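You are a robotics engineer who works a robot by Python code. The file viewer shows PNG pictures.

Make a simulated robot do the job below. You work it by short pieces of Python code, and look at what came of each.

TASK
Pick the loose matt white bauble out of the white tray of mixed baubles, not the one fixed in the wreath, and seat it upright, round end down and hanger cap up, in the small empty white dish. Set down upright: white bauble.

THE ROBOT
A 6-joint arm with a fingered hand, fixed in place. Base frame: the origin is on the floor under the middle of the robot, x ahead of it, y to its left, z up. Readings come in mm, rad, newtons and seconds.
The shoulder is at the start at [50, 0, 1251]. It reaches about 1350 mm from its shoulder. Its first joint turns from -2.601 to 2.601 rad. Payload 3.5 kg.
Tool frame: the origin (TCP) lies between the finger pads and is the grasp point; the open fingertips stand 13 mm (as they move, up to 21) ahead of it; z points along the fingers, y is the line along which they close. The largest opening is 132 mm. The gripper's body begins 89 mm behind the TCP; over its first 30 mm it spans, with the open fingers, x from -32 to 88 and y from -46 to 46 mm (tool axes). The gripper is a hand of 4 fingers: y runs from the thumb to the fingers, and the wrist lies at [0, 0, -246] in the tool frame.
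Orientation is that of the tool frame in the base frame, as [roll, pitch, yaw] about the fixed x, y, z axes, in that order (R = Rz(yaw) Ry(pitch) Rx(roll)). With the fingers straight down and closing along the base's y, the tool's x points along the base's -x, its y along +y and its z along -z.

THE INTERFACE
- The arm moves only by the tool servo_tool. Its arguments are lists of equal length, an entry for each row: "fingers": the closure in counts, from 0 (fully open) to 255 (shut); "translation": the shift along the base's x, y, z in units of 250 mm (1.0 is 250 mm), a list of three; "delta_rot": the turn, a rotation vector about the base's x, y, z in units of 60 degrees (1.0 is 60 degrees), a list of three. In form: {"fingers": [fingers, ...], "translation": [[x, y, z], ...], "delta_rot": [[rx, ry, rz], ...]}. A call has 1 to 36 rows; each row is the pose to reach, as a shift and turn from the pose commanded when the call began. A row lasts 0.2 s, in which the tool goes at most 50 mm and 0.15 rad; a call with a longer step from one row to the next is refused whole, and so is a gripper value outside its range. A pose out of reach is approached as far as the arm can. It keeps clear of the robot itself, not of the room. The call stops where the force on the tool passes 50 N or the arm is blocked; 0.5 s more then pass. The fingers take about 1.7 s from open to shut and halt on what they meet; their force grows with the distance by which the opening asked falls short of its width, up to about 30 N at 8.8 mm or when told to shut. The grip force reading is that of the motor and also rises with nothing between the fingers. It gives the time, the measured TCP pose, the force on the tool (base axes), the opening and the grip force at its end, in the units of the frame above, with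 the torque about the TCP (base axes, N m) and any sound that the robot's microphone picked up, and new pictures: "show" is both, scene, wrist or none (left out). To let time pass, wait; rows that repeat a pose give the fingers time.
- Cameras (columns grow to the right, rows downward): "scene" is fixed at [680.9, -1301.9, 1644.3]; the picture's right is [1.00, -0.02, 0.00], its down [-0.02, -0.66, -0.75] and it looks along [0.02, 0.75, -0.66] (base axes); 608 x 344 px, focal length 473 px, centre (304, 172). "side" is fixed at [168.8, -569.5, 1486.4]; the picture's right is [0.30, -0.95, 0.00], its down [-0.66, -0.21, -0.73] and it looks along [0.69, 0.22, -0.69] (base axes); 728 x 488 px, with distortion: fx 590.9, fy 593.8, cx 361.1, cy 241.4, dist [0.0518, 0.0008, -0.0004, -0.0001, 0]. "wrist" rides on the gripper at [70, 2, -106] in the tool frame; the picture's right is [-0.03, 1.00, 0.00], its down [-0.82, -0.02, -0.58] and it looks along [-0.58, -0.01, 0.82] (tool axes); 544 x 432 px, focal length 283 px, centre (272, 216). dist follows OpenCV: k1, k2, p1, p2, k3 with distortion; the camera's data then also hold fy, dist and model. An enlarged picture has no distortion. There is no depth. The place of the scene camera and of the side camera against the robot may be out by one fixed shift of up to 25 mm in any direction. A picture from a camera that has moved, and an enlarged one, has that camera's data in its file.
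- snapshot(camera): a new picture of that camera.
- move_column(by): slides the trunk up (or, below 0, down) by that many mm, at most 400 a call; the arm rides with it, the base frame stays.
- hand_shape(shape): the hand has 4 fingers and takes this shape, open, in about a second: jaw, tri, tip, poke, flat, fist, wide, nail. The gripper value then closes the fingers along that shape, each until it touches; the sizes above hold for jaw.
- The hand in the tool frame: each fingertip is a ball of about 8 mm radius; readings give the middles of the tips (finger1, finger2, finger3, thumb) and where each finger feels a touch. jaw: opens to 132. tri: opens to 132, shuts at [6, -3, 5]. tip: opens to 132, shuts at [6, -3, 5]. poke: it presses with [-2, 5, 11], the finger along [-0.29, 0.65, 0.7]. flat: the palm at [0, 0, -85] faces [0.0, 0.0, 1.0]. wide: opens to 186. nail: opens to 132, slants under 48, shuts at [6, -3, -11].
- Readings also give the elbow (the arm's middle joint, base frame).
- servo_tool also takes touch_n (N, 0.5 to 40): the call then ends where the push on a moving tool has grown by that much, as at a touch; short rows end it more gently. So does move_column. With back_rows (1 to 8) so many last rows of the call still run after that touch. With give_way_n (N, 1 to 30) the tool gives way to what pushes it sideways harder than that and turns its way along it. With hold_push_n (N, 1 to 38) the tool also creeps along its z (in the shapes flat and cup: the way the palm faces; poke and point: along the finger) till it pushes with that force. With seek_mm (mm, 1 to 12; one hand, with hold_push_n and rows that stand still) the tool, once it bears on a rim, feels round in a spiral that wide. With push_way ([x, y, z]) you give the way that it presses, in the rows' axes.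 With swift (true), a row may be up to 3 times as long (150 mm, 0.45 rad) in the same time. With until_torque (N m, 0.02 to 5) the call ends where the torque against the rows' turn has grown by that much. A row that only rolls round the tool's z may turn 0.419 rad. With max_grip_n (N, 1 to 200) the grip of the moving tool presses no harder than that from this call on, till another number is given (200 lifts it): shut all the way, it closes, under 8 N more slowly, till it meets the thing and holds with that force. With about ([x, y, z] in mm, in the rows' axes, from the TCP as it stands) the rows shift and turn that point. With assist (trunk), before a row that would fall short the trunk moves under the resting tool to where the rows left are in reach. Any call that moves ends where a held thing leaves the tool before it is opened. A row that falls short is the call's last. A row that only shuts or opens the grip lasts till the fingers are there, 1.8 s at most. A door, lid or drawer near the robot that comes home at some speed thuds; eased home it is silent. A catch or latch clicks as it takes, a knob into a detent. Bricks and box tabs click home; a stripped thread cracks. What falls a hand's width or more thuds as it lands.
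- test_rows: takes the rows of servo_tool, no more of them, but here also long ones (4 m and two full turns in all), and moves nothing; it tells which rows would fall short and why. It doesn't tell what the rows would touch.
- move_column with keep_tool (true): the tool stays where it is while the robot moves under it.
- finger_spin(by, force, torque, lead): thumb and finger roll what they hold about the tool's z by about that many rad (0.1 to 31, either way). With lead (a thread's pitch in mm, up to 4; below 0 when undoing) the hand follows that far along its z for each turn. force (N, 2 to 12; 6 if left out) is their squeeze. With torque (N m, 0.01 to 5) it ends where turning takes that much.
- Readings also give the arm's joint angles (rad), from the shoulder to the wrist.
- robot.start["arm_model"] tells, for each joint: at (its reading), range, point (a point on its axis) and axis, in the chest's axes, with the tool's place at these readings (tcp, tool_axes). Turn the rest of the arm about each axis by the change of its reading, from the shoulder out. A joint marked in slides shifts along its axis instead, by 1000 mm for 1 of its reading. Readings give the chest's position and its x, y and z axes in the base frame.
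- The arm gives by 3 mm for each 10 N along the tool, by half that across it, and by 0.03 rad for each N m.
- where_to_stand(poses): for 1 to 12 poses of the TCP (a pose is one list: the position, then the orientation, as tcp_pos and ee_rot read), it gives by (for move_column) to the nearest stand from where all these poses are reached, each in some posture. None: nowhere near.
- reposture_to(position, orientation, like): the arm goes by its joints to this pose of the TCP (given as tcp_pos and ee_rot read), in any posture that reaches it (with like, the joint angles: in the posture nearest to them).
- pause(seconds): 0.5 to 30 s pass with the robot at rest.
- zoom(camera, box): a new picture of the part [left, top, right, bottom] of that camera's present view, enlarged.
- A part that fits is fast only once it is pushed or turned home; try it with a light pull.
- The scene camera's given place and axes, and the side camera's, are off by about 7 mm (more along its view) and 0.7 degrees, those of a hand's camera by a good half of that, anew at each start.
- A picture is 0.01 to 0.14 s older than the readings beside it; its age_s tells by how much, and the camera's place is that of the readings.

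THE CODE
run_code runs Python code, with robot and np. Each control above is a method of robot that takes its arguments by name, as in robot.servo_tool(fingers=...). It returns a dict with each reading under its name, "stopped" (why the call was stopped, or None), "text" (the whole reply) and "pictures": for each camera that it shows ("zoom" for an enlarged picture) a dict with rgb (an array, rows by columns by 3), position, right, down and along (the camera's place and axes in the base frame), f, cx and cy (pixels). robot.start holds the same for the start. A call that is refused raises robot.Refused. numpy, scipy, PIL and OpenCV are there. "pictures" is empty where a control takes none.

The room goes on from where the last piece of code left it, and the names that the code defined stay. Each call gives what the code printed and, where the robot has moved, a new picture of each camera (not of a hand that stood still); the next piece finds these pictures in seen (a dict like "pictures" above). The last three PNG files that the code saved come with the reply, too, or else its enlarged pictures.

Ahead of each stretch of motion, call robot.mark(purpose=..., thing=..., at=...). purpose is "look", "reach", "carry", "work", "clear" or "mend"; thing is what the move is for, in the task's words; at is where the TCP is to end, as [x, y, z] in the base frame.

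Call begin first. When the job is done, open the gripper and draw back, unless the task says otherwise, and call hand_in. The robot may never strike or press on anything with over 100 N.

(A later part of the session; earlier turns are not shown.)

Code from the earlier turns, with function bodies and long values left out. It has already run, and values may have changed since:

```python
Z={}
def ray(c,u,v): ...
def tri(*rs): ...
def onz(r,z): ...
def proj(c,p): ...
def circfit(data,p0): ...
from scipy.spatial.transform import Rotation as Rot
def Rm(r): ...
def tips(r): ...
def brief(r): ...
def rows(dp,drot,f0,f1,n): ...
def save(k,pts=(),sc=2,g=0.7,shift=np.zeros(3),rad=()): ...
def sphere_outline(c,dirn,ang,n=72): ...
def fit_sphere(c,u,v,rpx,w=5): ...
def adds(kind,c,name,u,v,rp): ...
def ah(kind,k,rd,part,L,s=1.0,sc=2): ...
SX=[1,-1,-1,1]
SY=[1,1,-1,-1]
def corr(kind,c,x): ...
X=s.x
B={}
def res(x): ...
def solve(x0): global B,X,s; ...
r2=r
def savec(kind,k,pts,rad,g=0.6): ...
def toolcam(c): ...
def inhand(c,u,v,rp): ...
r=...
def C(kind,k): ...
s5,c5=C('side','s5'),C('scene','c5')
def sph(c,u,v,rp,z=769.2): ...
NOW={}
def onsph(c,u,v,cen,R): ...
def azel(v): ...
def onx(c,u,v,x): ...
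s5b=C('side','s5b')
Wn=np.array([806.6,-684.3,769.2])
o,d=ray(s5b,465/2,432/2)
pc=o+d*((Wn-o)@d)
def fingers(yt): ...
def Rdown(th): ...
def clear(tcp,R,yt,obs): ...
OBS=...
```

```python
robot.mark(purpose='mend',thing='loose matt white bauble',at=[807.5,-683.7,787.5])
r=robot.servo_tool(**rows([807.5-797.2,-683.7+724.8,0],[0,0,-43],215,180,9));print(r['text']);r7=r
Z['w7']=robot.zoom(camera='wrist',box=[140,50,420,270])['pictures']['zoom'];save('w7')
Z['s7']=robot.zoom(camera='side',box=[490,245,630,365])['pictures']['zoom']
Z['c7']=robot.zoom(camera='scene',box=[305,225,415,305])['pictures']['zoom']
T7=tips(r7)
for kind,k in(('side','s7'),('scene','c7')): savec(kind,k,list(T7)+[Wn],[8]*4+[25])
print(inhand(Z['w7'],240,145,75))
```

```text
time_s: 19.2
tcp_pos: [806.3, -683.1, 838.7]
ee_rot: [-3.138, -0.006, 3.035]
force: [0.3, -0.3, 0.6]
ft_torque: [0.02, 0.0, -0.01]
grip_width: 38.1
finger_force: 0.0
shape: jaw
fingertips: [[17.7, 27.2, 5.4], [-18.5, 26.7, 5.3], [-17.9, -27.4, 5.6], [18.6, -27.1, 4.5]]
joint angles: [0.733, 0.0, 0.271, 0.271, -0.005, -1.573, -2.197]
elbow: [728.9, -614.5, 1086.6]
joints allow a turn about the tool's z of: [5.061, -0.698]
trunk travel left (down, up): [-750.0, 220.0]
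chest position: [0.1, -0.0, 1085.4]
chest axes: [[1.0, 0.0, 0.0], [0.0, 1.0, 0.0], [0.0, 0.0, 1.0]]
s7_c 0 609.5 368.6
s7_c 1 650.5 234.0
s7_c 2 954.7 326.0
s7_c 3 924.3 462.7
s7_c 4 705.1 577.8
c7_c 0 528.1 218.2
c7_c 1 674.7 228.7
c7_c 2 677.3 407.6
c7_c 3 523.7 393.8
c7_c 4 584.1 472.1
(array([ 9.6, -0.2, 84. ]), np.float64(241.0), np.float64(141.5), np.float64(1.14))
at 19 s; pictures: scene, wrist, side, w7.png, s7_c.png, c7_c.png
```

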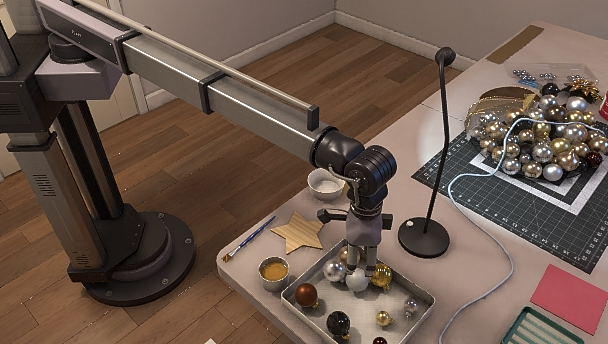

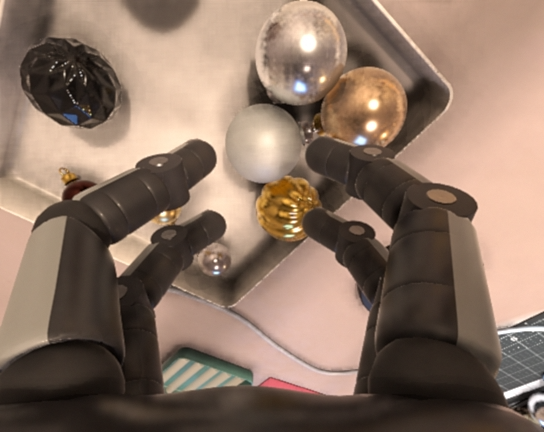

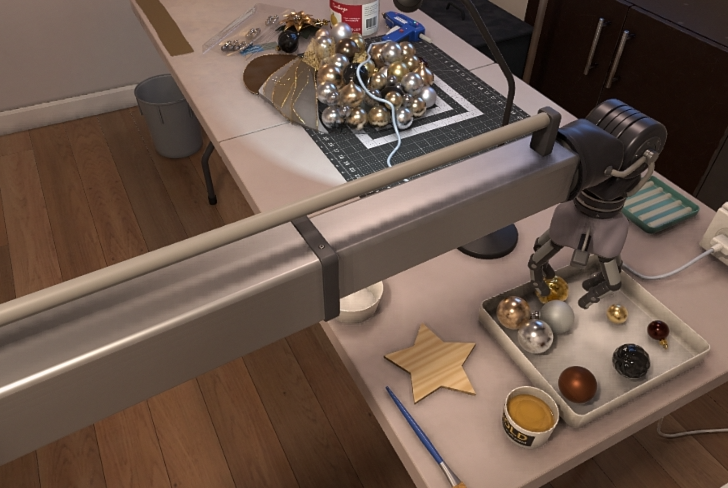

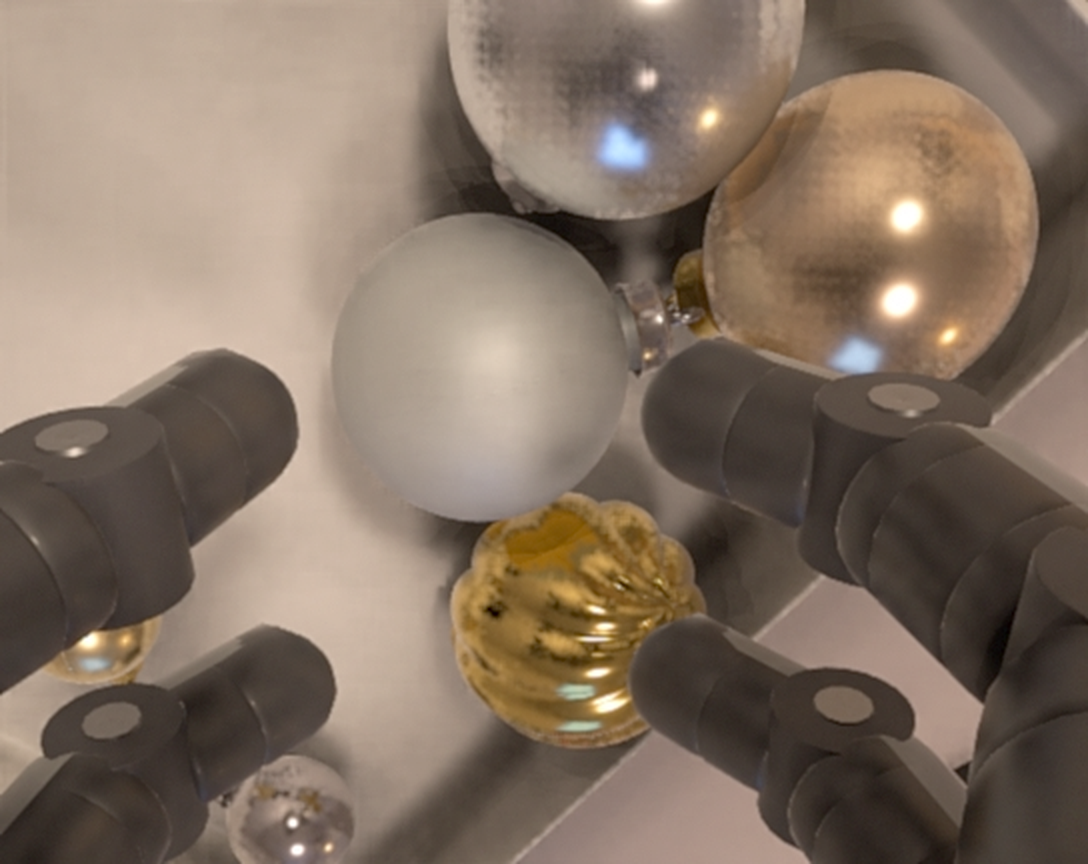

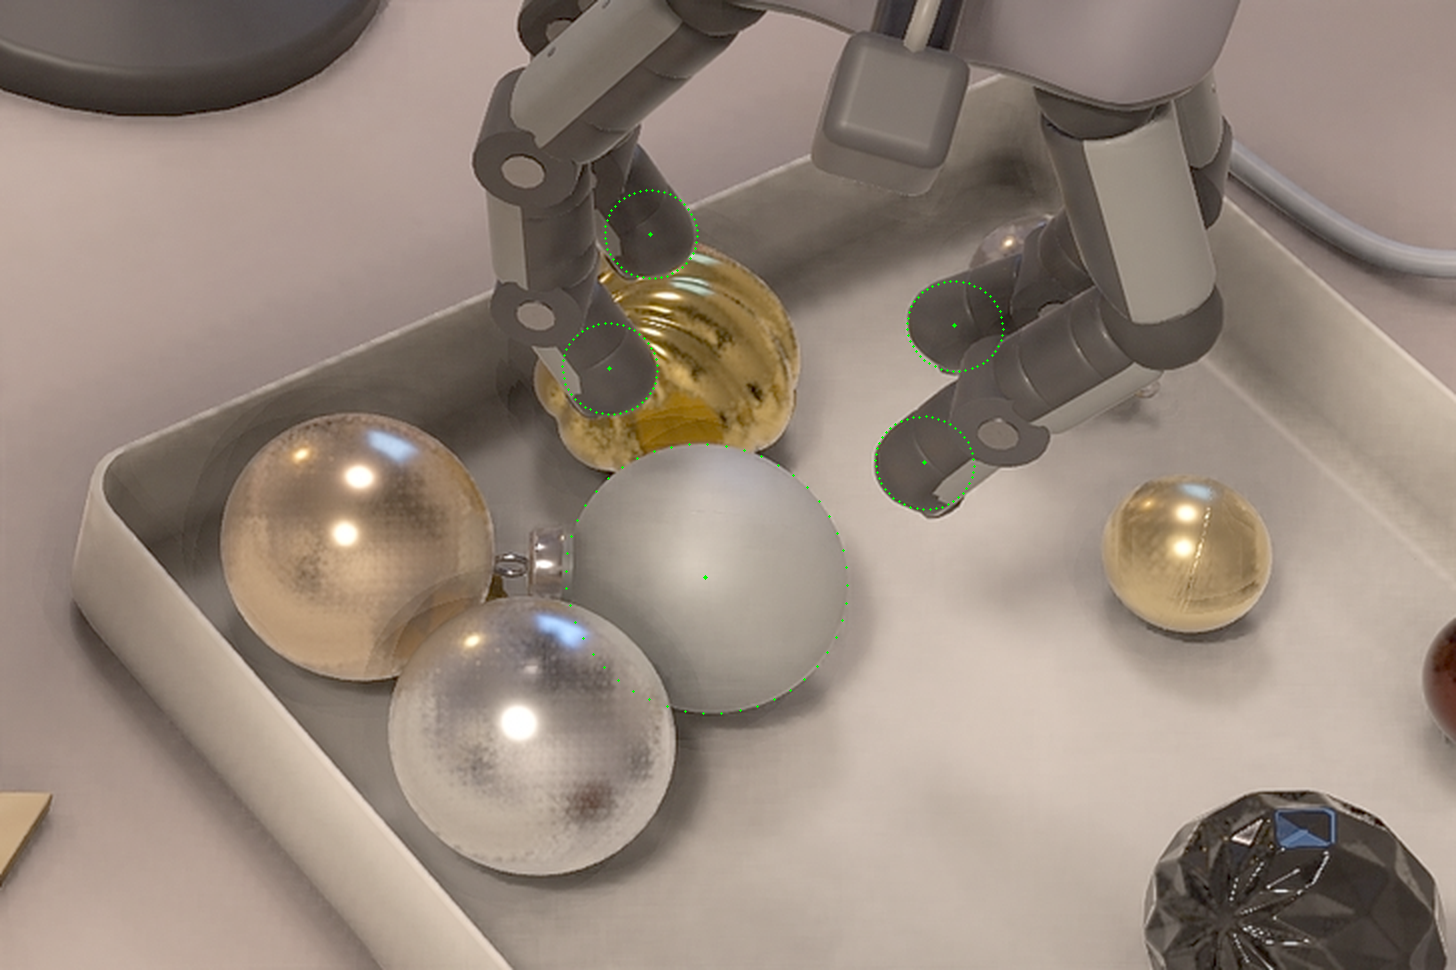

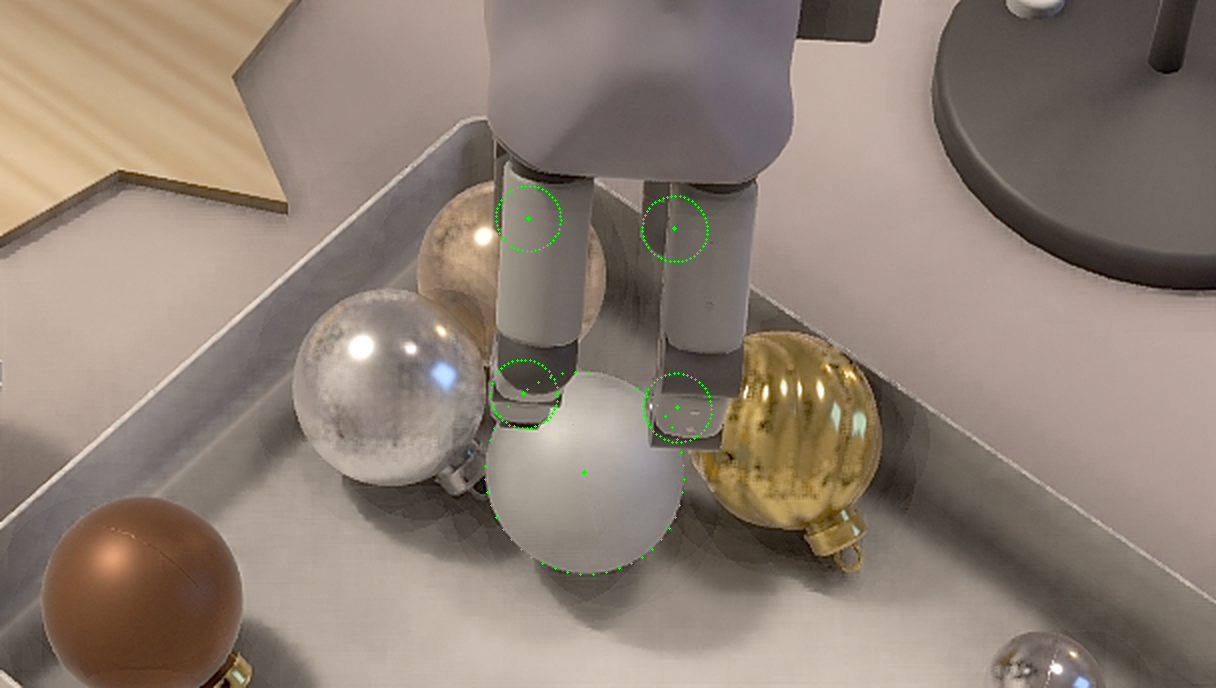

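```python
h7=inhand(Z['w7'],240,183,75);print(h7, 'expected',(Rm(r7).T@(Wn-r7['tcp_pos'])).round(1))
if abs(h7[0][0])<2 and abs(h7[0][1])<2.2:
    r=robot.move_column(by=-51,touch_n=2.5);print(r['text']);r8=r
    def look(tag,r,sbox=[500,265,640,375],cbox=[310,245,410,320],wbox=[140,90,420,310]):
        Z['w'+tag]=robot.zoom(camera='wrist',box=wbox)['pictures']['zoom'];save('w'+tag)
        Z['s'+tag]=robot.zoom(camera='side',box=sbox)['pictures']['zoom'];save('s'+tag)
        Z['c'+tag]=robot.zoom(camera='scene',box=cbox)['pictures']['zoom'];save('c'+tag)
    look('8',r)
```

```text
(array([-1. , -0.7, 69.6]), np.float64(240.3), np.float64(186.2), np.float64(0.25)) expected [-0.8 -0.9 69.5]
time_s: 22.9
tcp_pos: [806.2, -683.0, 788.3]
ee_rot: [-3.138, -0.006, 3.037]
force: [-0.3, 0.6, -0.8]
ft_torque: [0.02, 0.01, -0.01]
grip_width: 38.1
finger_force: 0.1
shape: jaw
fingertips: [[17.7, 27.2, 5.4], [-18.5, 26.7, 5.3], [-17.9, -27.4, 5.6], [18.6, -27.1, 4.5]]
joint angles: [0.733, 0.0, 0.269, 0.269, -0.005, -1.573, -2.199]
elbow: [731.5, -615.1, 1032.7]
trunk travel left (down, up): [-699.0, 271.0]
chest position: [-0.9, 0.3, 1034.1]
chest axes: [[1.0, 0.0, 0.0], [0.0, 1.0, 0.0], [0.0, 0.0, 1.0]]
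at 23 s; pictures: scene, wrist, side, w8.png, s8.png, c8.png
```

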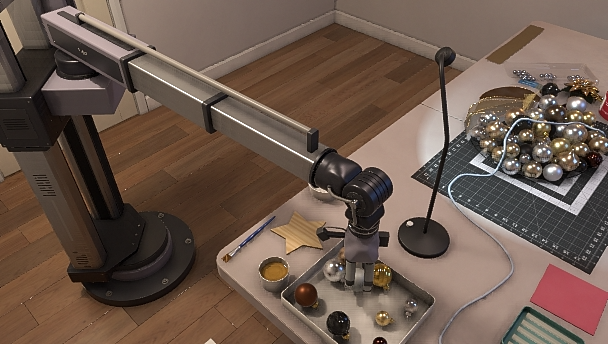

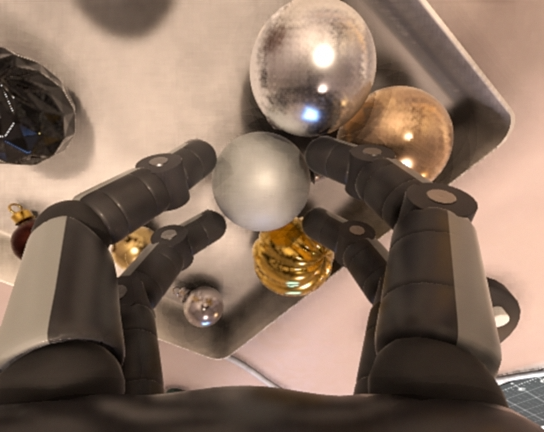

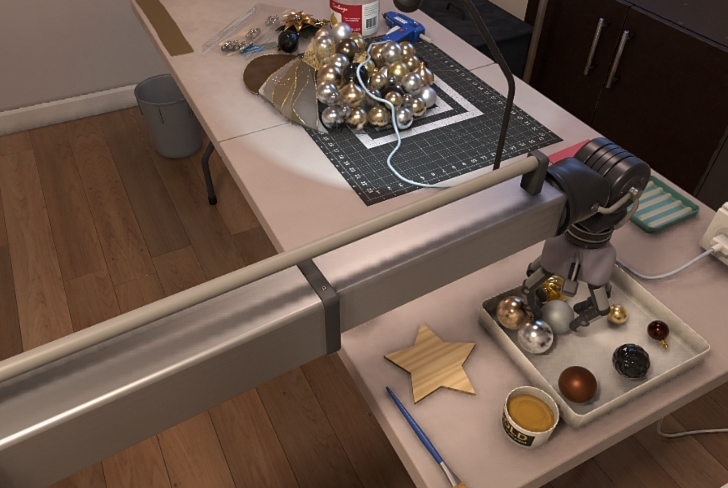

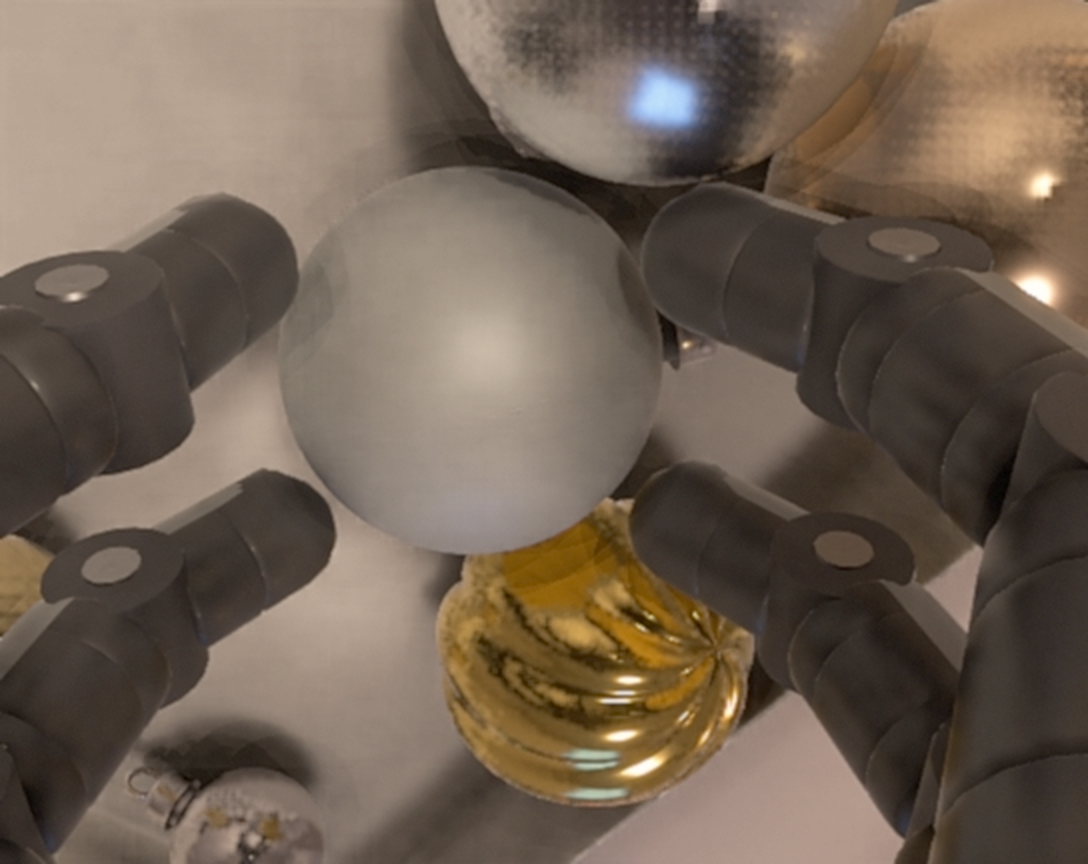

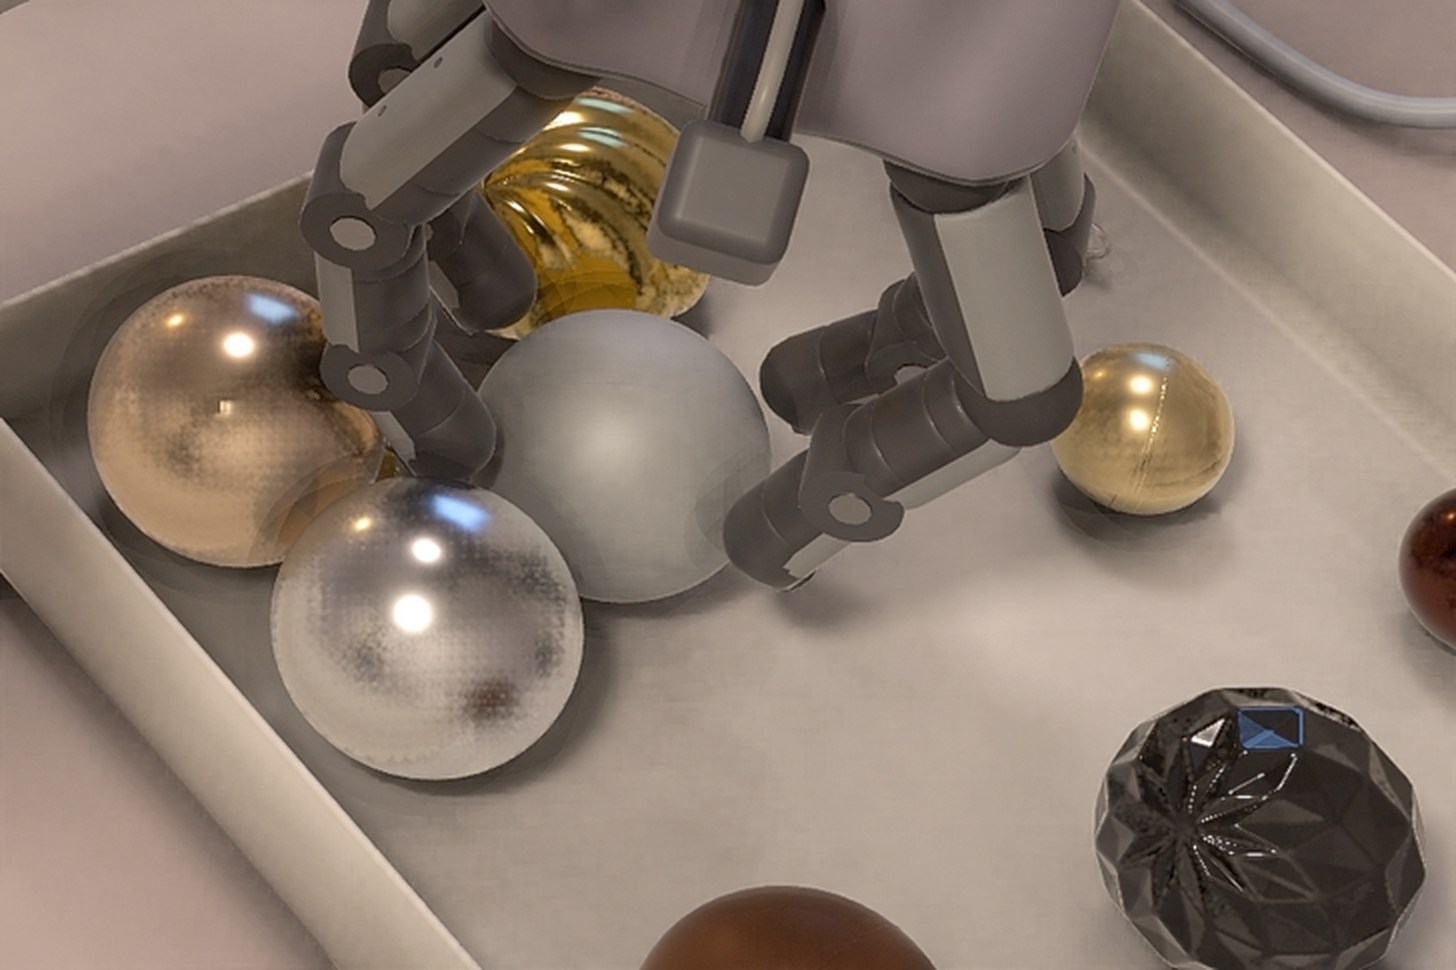

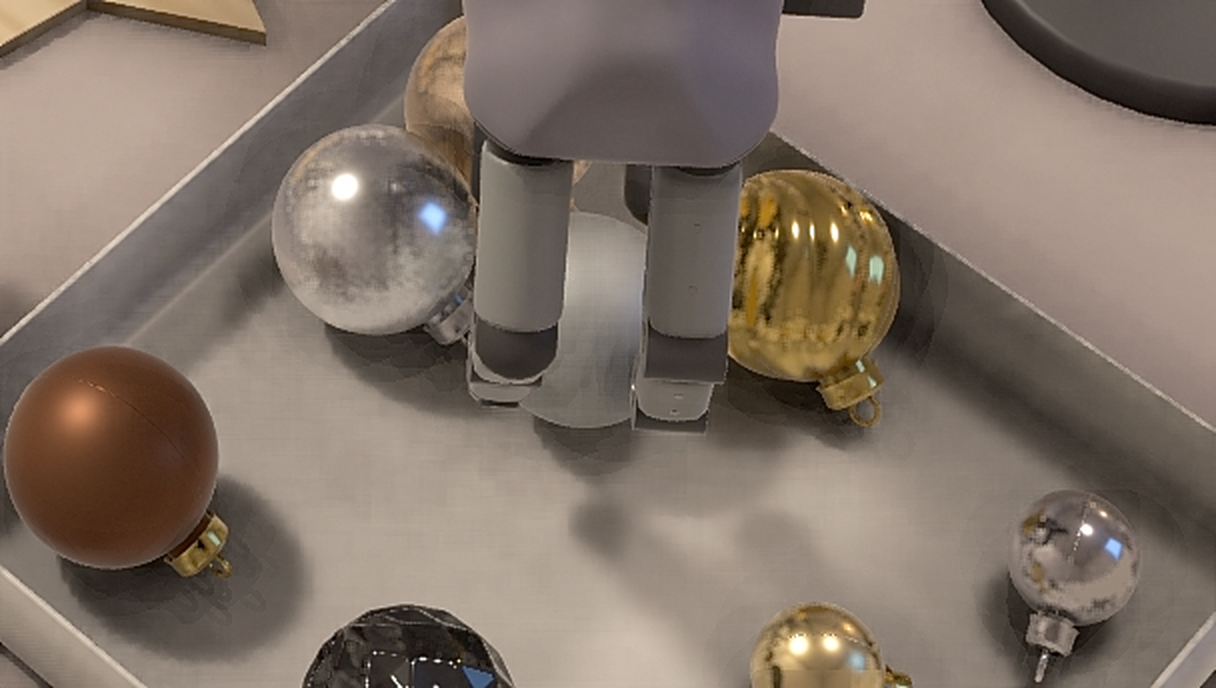

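```python
def lin(dp,drot,f0,f1,n):
    s=np.arange(1,n+1)/n
    return dict(fingers=[int(round(f0+(f1-f0)*x)) for x in s],translation=[(np.array(dp)*x/250).tolist() for x in s],delta_rot=[(np.array(drot)*x/60).tolist() for x in s])
robot.mark(purpose='mend',thing='loose matt white bauble',at=[808.8,-729.0,788.0])
r=robot.servo_tool(**lin([1.2,-16,0],[0,0,7],180,180,7),touch_n=2.5);print(r['text']);r9=r
look('9',r)
print(inhand(Z['w9'],245,181,96))
```

```text
time_s: 24.7
tcp_pos: [806.3, -698.4, 787.7]
ee_rot: [-3.14, -0.006, -3.124]
force: [-1.0, 0.2, -0.3]
ft_torque: [0.0, 0.0, -0.03]
grip_width: 37.7
finger_force: 0.2
shape: jaw
fingertips: [[17.7, 27.2, 5.4], [-18.5, 26.7, 5.3], [-17.9, -27.4, 5.6], [18.6, -27.1, 4.5]]
joint angles: [0.745, 0.0, 0.276, 0.276, -0.005, -1.574, -2.332]
elbow: [735.8, -630.7, 1032.9]
joints allow a turn about the tool's z of: [5.236, -0.524]
trunk travel left (down, up): [-699.0, 271.0]
chest position: [-0.9, 0.3, 1034.2]
chest axes: [[1.0, 0.0, 0.0], [0.0, 1.0, 0.0], [0.0, 0.0, 1.0]]
(array([-0.1,  2. , 17.5]), np.float64(246.7), np.float64(179.7), np.float64(1.86))
at 25 s; pictures: scene, wrist, side, w9.png, s9.png, c9.png
```

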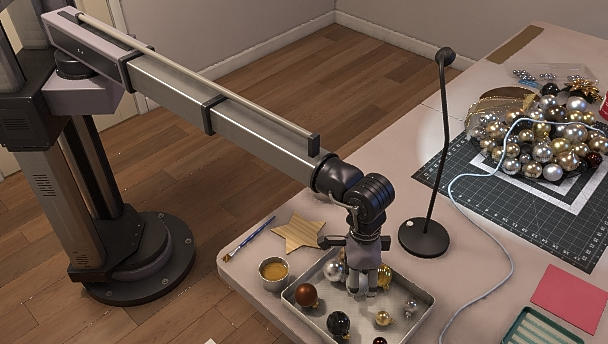

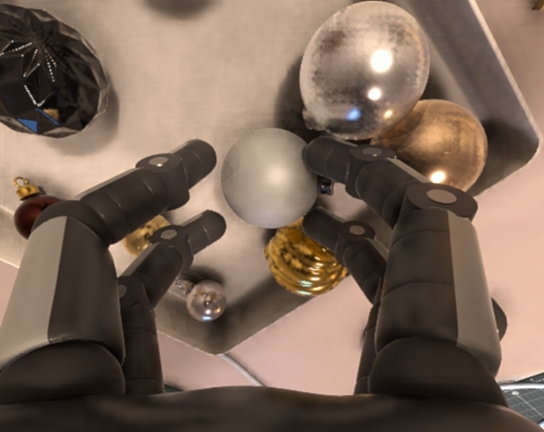

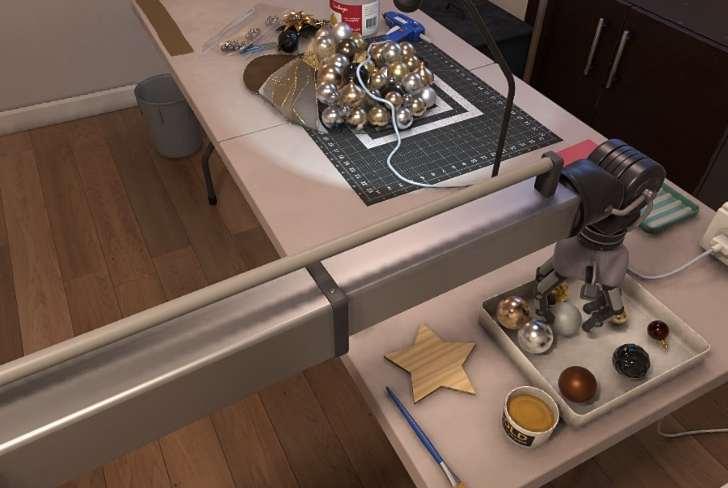

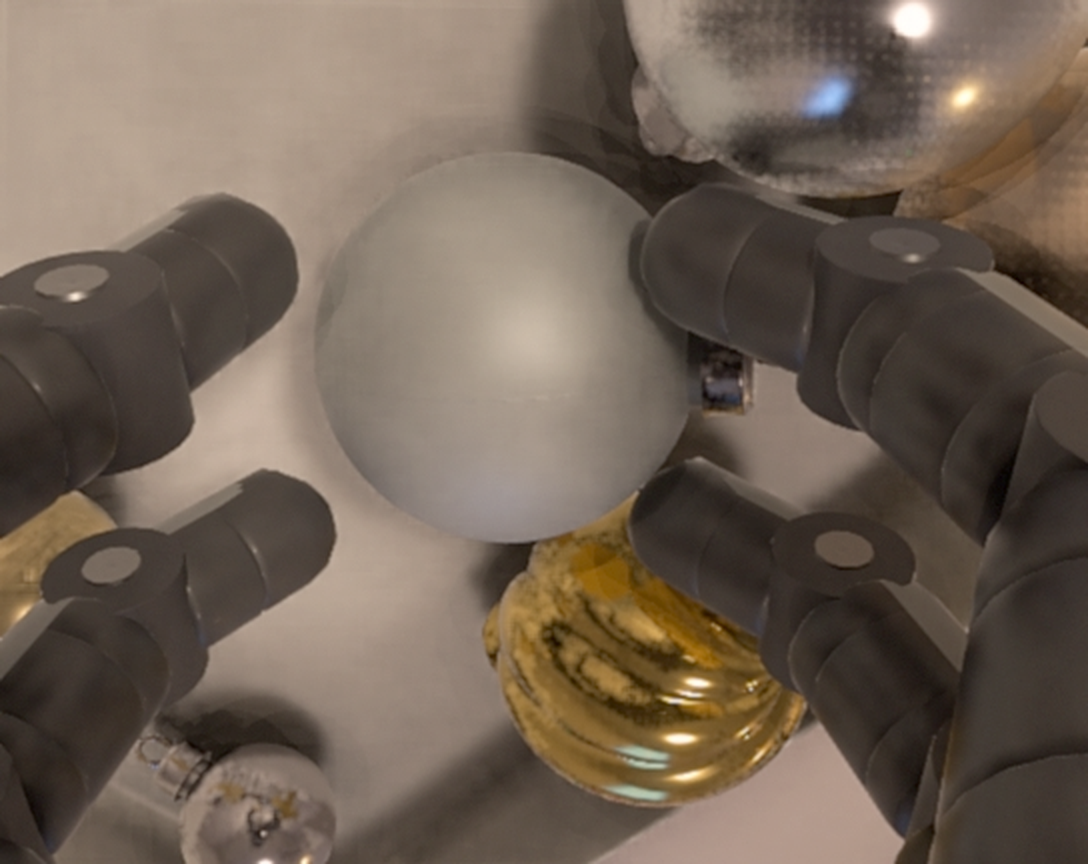

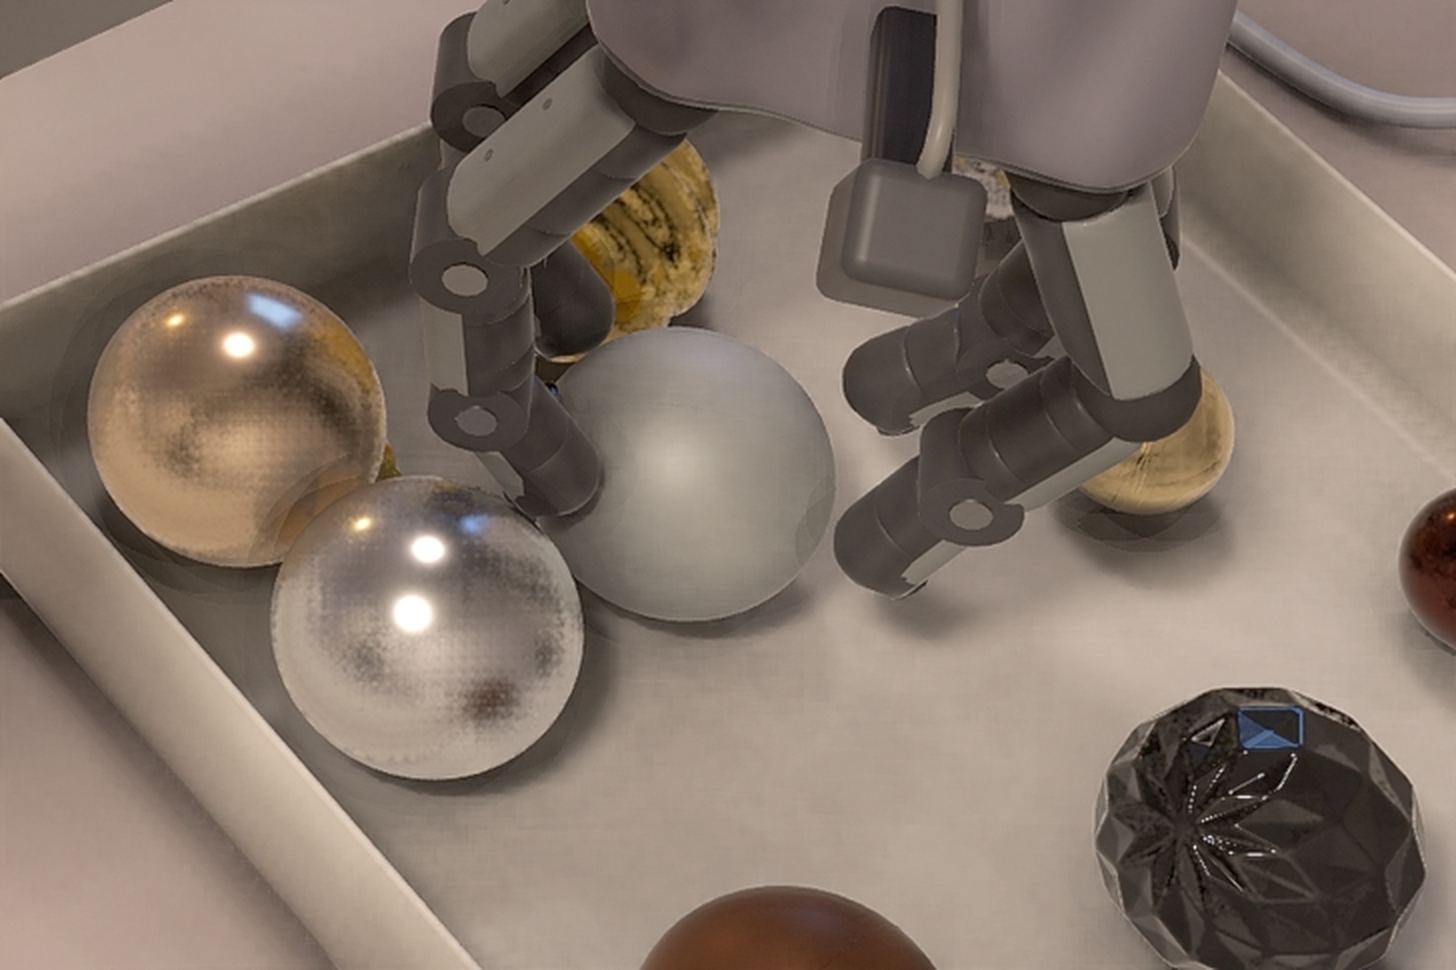

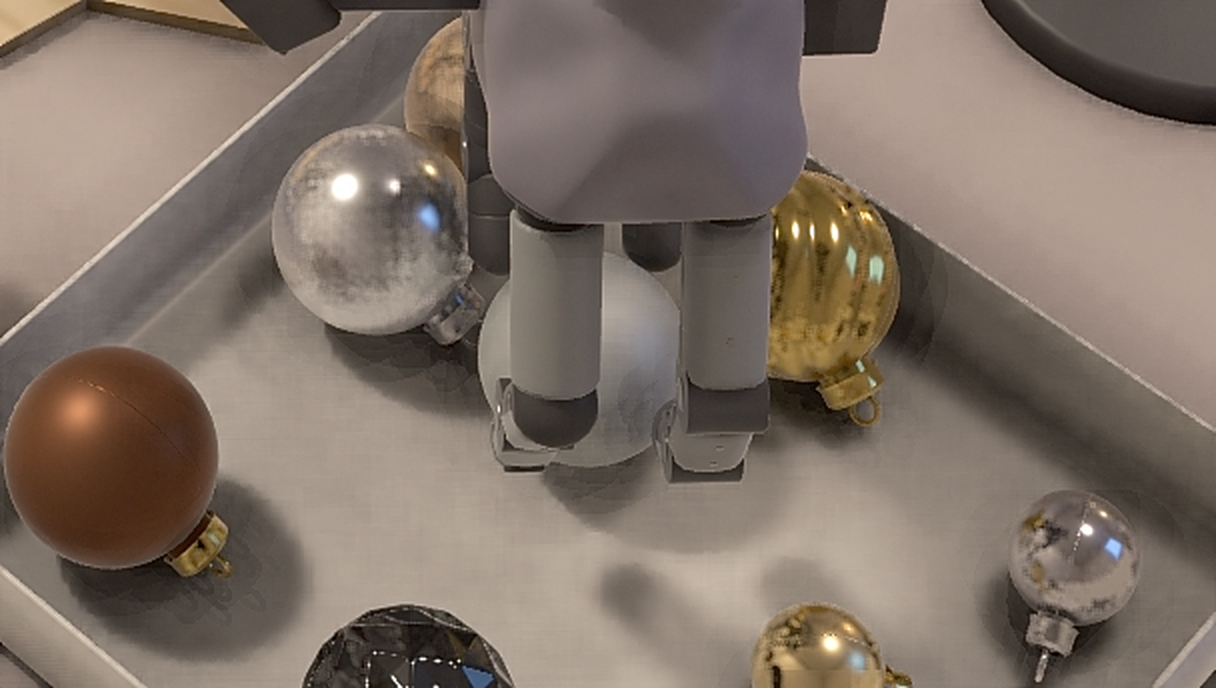

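```python
def capdir(k,r,uv_c,uv_cap,Rc=28.6):
    h=inhand(Z[k],*uv_c,96);cen=h[0]
    sols=onsph(toolcam(Z[k]),*uv_cap,cen,Rc)
    print('centre tool',h,'base',(np.array(r['tcp_pos'])+Rm(r)@cen).round(1),'cap az/el',[azel(Rm(r)@v) for v in sols])
    return cen,sols
capdir('w9',r9,(253,174),(724/2,370/2))
print(sph(C('side','s9'),341,237,75))
tc=toolcam(Z['w9']);cen=inhand(Z['w9'],253,174,96)[0]
for az in (85,90,95,100):
    for el in (-10,0,10,20,30):
        v=np.array([np.cos(np.radians(az))*np.cos(np.radians(el)),np.sin(np.radians(az))*np.cos(np.radians(el)),np.sin(np.radians(el))])
        print(az,el,(2*proj(tc,cen+28.6*Rm(r9).T@v)).round(0),end=' | ')
    print()
```

```text
centre tool (array([ 0.1,  3.9, 19.2]), np.float64(253.9), np.float64(175.8), np.float64(0.24)) base [ 806.  -694.5  768.5] cap az/el [(np.float64(96.7), np.float64(23.1)), (np.float64(84.3), np.float64(0.8))]
(array([ 805.82799563, -694.93792178,  769.2       ]), (np.float64(339.8), np.float64(236.6), np.float64(0.25), np.float64(25.0)))
85 -10 [715. 349.] | 85 0 [724. 366.] | 85 10 [727. 385.] | 85 20 [723. 403.] | 85 30 [712. 421.] | 
90 -10 [718. 332.] | 90 0 [727. 349.] | 90 10 [730. 368.] | 90 20 [726. 386.] | 90 30 [714. 405.] | 
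95 -10 [719. 315.] | 95 0 [728. 332.] | 95 10 [731. 350.] | 95 20 [727. 370.] | 95 30 [715. 389.] | 
100 -10 [718. 299.] | 100 0 [727. 315.] | 100 10 [730. 333.] | 100 20 [726. 353.] | 100 30 [714. 374.] |
at 25 s; pictures: none, as the robot has not moved
```

```python
r=robot.servo_tool(**lin([0.8,-22,0],[0,0,0],180,180,9),touch_n=2.5);brief(r);r10=r
look('10',r,sbox=[520,275,660,385],cbox=[310,255,410,330])
```

```text
stopped None
time_s 27.0
tcp_pos [807.9, -721.3, 789.0]
ee_rot [-3.14, -0.006, -3.126]
force [0.2, 0.1, 0.3]
ft_torque [-0.01, 0.01, -0.04]
grip_width 37.7
finger_force 0.0
fingertips [[17.7, 27.2, 5.4], [-18.5, 26.7, 5.3], [-17.9, -27.4, 5.6], [18.6, -27.1, 4.5]]
joint angles [0.759, 0.0, 0.283, 0.283, -0.005, -1.574, -2.346]
at 27 s; pictures: scene, wrist, side, w10.png, s10.png, c10.png
```

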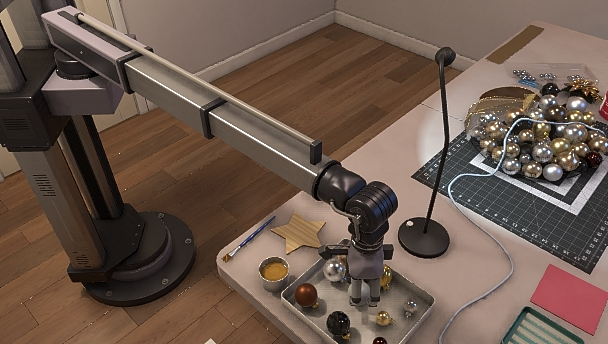

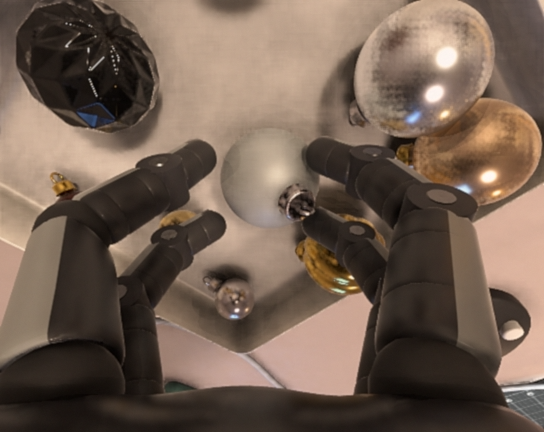

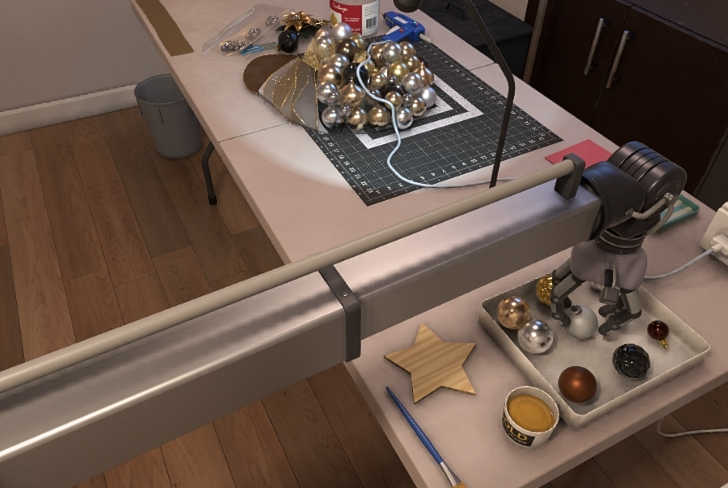

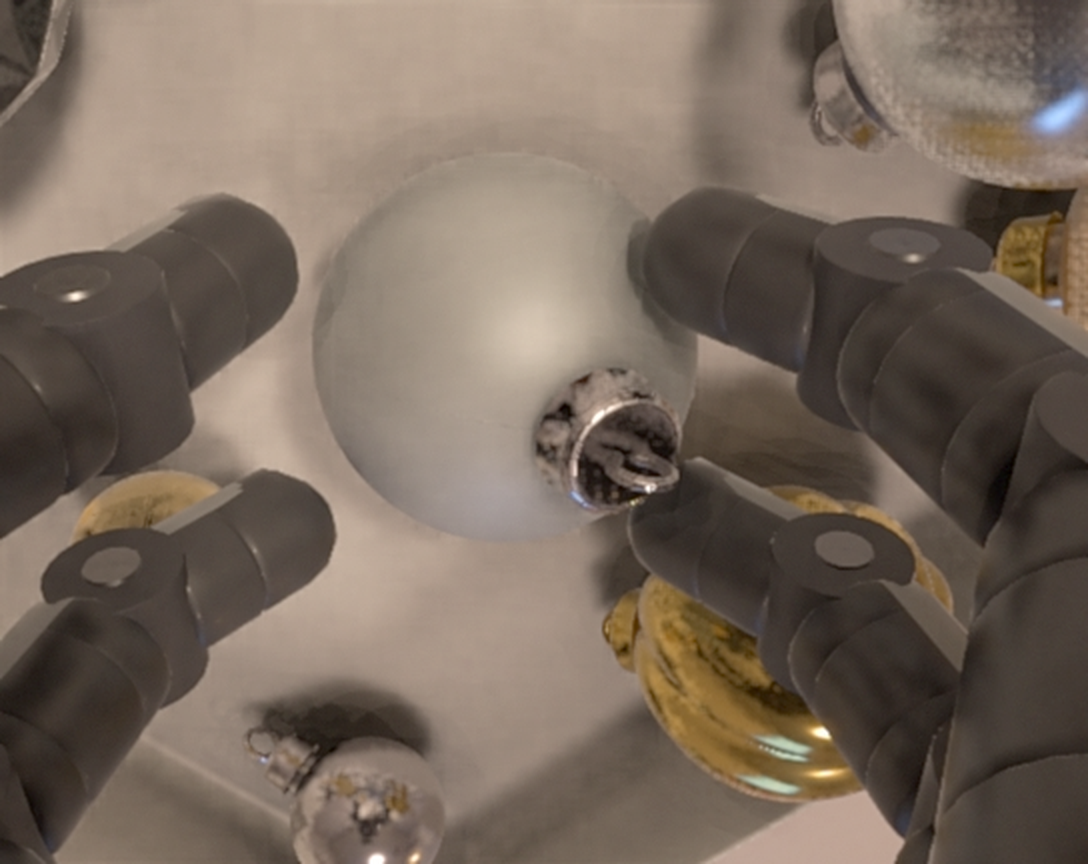

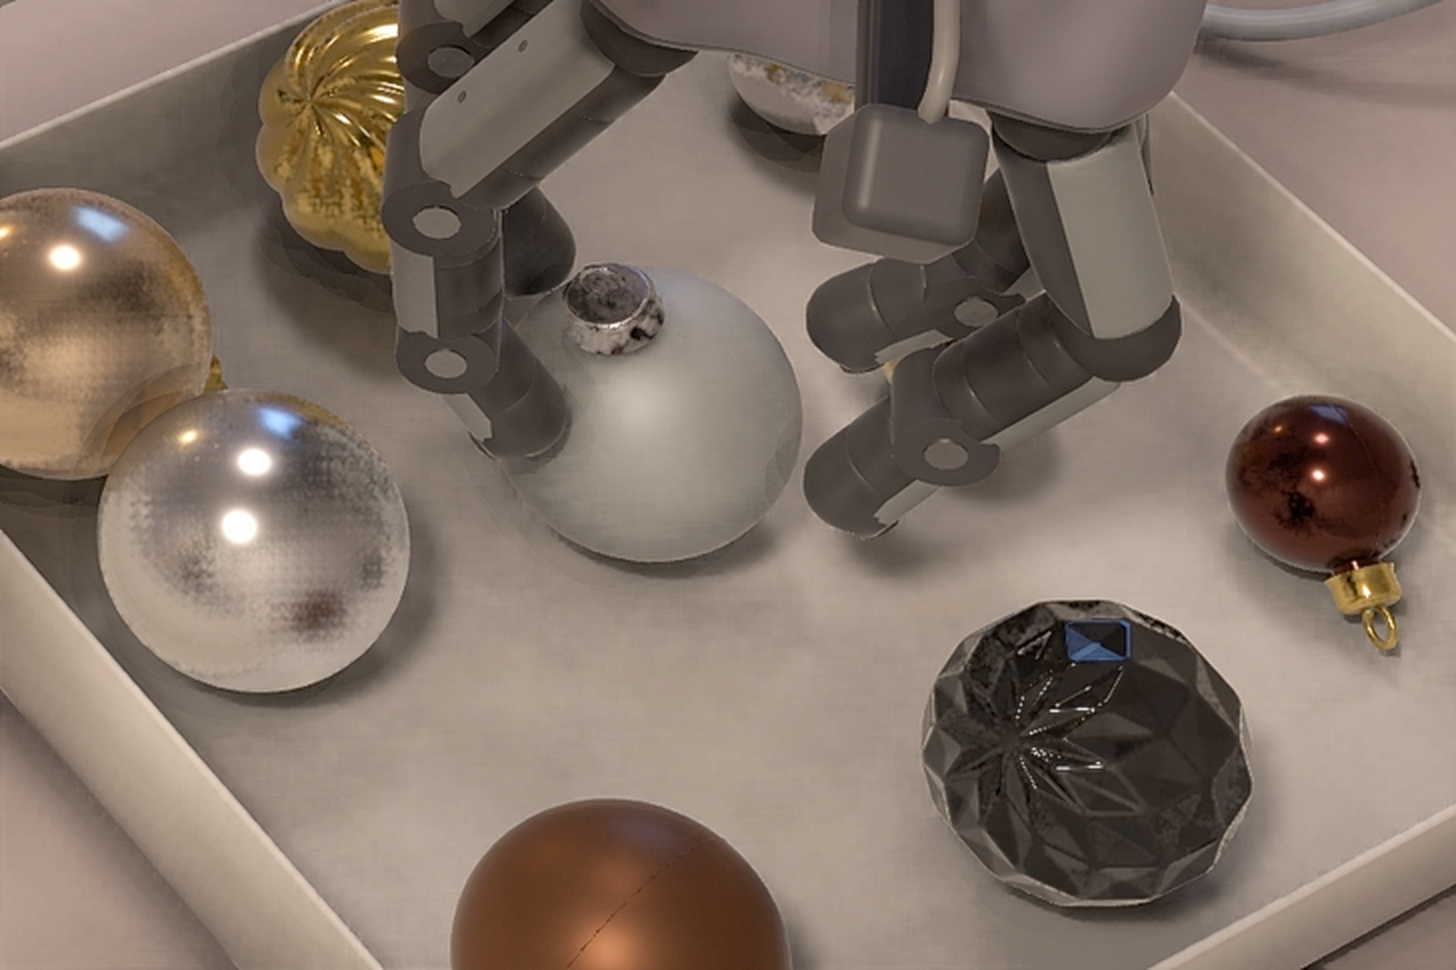

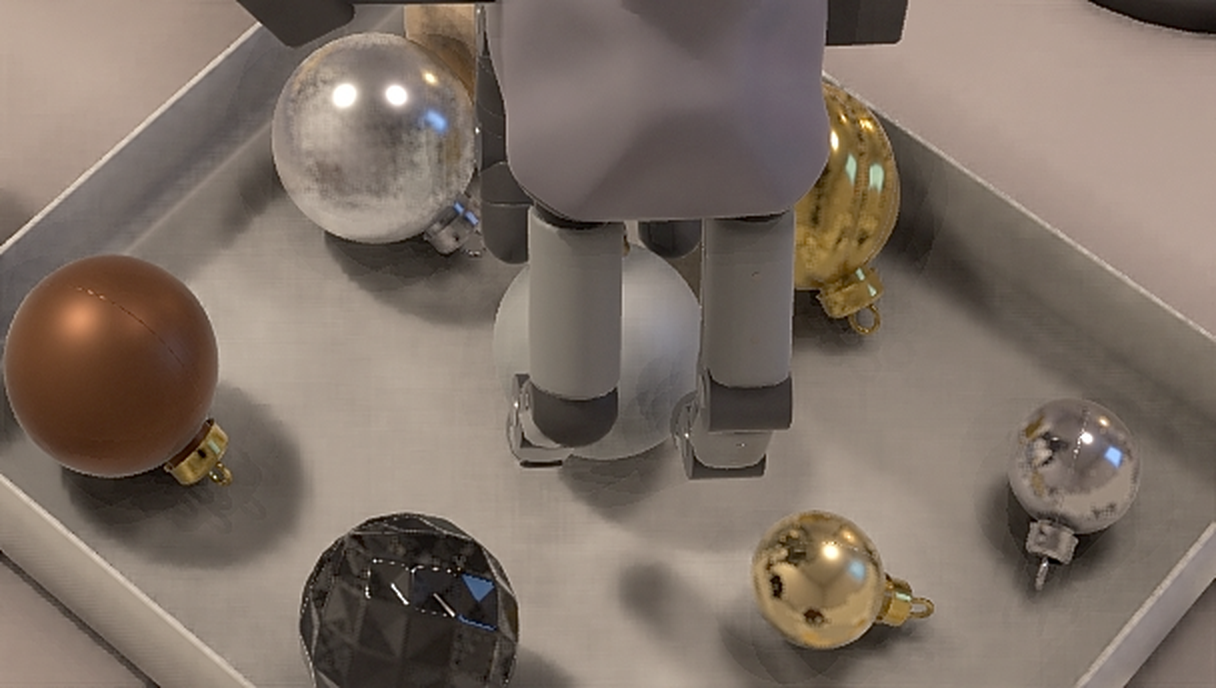

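```python
cen,sols=capdir('w10',r10,(253,175),(627/2,453/2),Rc=32.3)
vw=Rm(r10)@sols[0]
sc=C('side','s10');p,i=sph(sc,326,207,75);vs=onsph(sc,607/2,294/2,p,32.3)[0]
print(p.round(1),i,'wrist',vw.round(3),'side',vs,azel(vs))
# reference: same measurement when it stood upright at the start
print('ref wrist',Rm(r2)@onsph(toolcam(Z['w2']),468/2,466/2,np.array([0.4,-0.3,15.8]),32.3)[0],'ref side',onsph(C('side','s1t'),469/2,836/2,B['white'][:3],32.3)[0])
for th in (90,95,100,105,110):
    c=np.array([807.0,-727.5,769.2])
    print(th,clear(c+[0,0,3+5.2],Rdown(th),31,{**{k:OBS[k] for k in OBS if k!='white'},'w':(c,24.9),'gcap':(np.array([872,-694,753.]),8)}))
```

```text
centre tool (array([-0.1,  3.6, 19.5]), np.float64(252.8), np.float64(176.0), np.float64(0.32)) base [ 807.8 -717.7  769.5] cap az/el [(np.float64(102.8), np.float64(65.3)), (np.float64(37.2), np.float64(-22.0))]
[ 806.9 -717.8  769.2] (np.float64(322.2), np.float64(206.6), np.float64(0.23), np.float64(24.9)) wrist [-0.093  0.408  0.908] side [-0.082  0.411  0.908] (np.float64(101.3), np.float64(65.2))
ref wrist [-0.02135437 -0.01152771  1.00010205] ref side [-0.02  -0.012  1.   ]
90 {'silver': 9.2, 'gold': 5.3, 'rose': 31.1, 'black': 5.2, 'sgold': 8.5, 'brown': 64.9, 'w': 3.1, 'gcap': 34.8}
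95 {'silver': 8.1, 'gold': 8.3, 'rose': 32.9, 'black': 7.7, 'sgold': 7.3, 'brown': 62.0, 'w': 3.1, 'gcap': 37.4}
100 {'silver': 7.8, 'gold': 11.7, 'rose': 32.3, 'black': 10.7, 'sgold': 6.5, 'brown': 59.1, 'w': 3.1, 'gcap': 40.0}
105 {'silver': 8.3, 'gold': 14.5, 'rose': 30.6, 'black': 14.1, 'sgold': 6.2, 'brown': 55.7, 'w': 3.1, 'gcap': 42.9}
110 {'silver': 9.4, 'gold': 17.1, 'rose': 29.2, 'black': 17.4, 'sgold': 6.4, 'brown': 51.9, 'w': 3.1, 'gcap': 45.8}
at 27 s; pictures: none, as the robot has not moved
```

```python
r=robot.servo_tool(**lin([2.2,-8.3,0],[0,0,9],180,180,6),touch_n=2.5);brief(r);r11=r
look('11',r,sbox=[540,290,640,365],cbox=[310,255,410,330])
```

```text
stopped None
time_s 28.6
tcp_pos [810.0, -729.1, 787.1]
ee_rot [-3.141, -0.004, -2.971]
force [0.4, 0.8, 0.1]
ft_torque [0.02, -0.03, -0.01]
grip_width 37.7
finger_force 0.0
fingertips [[17.7, 27.2, 5.4], [-18.5, 26.7, 5.3], [-17.9, -27.4, 5.6], [18.6, -27.1, 4.5]]
joint angles [0.764, 0.0, 0.286, 0.286, -0.005, -1.574, -2.503]
at 29 s; pictures: scene, wrist, side, w11.png, s11.png, c11.png
```

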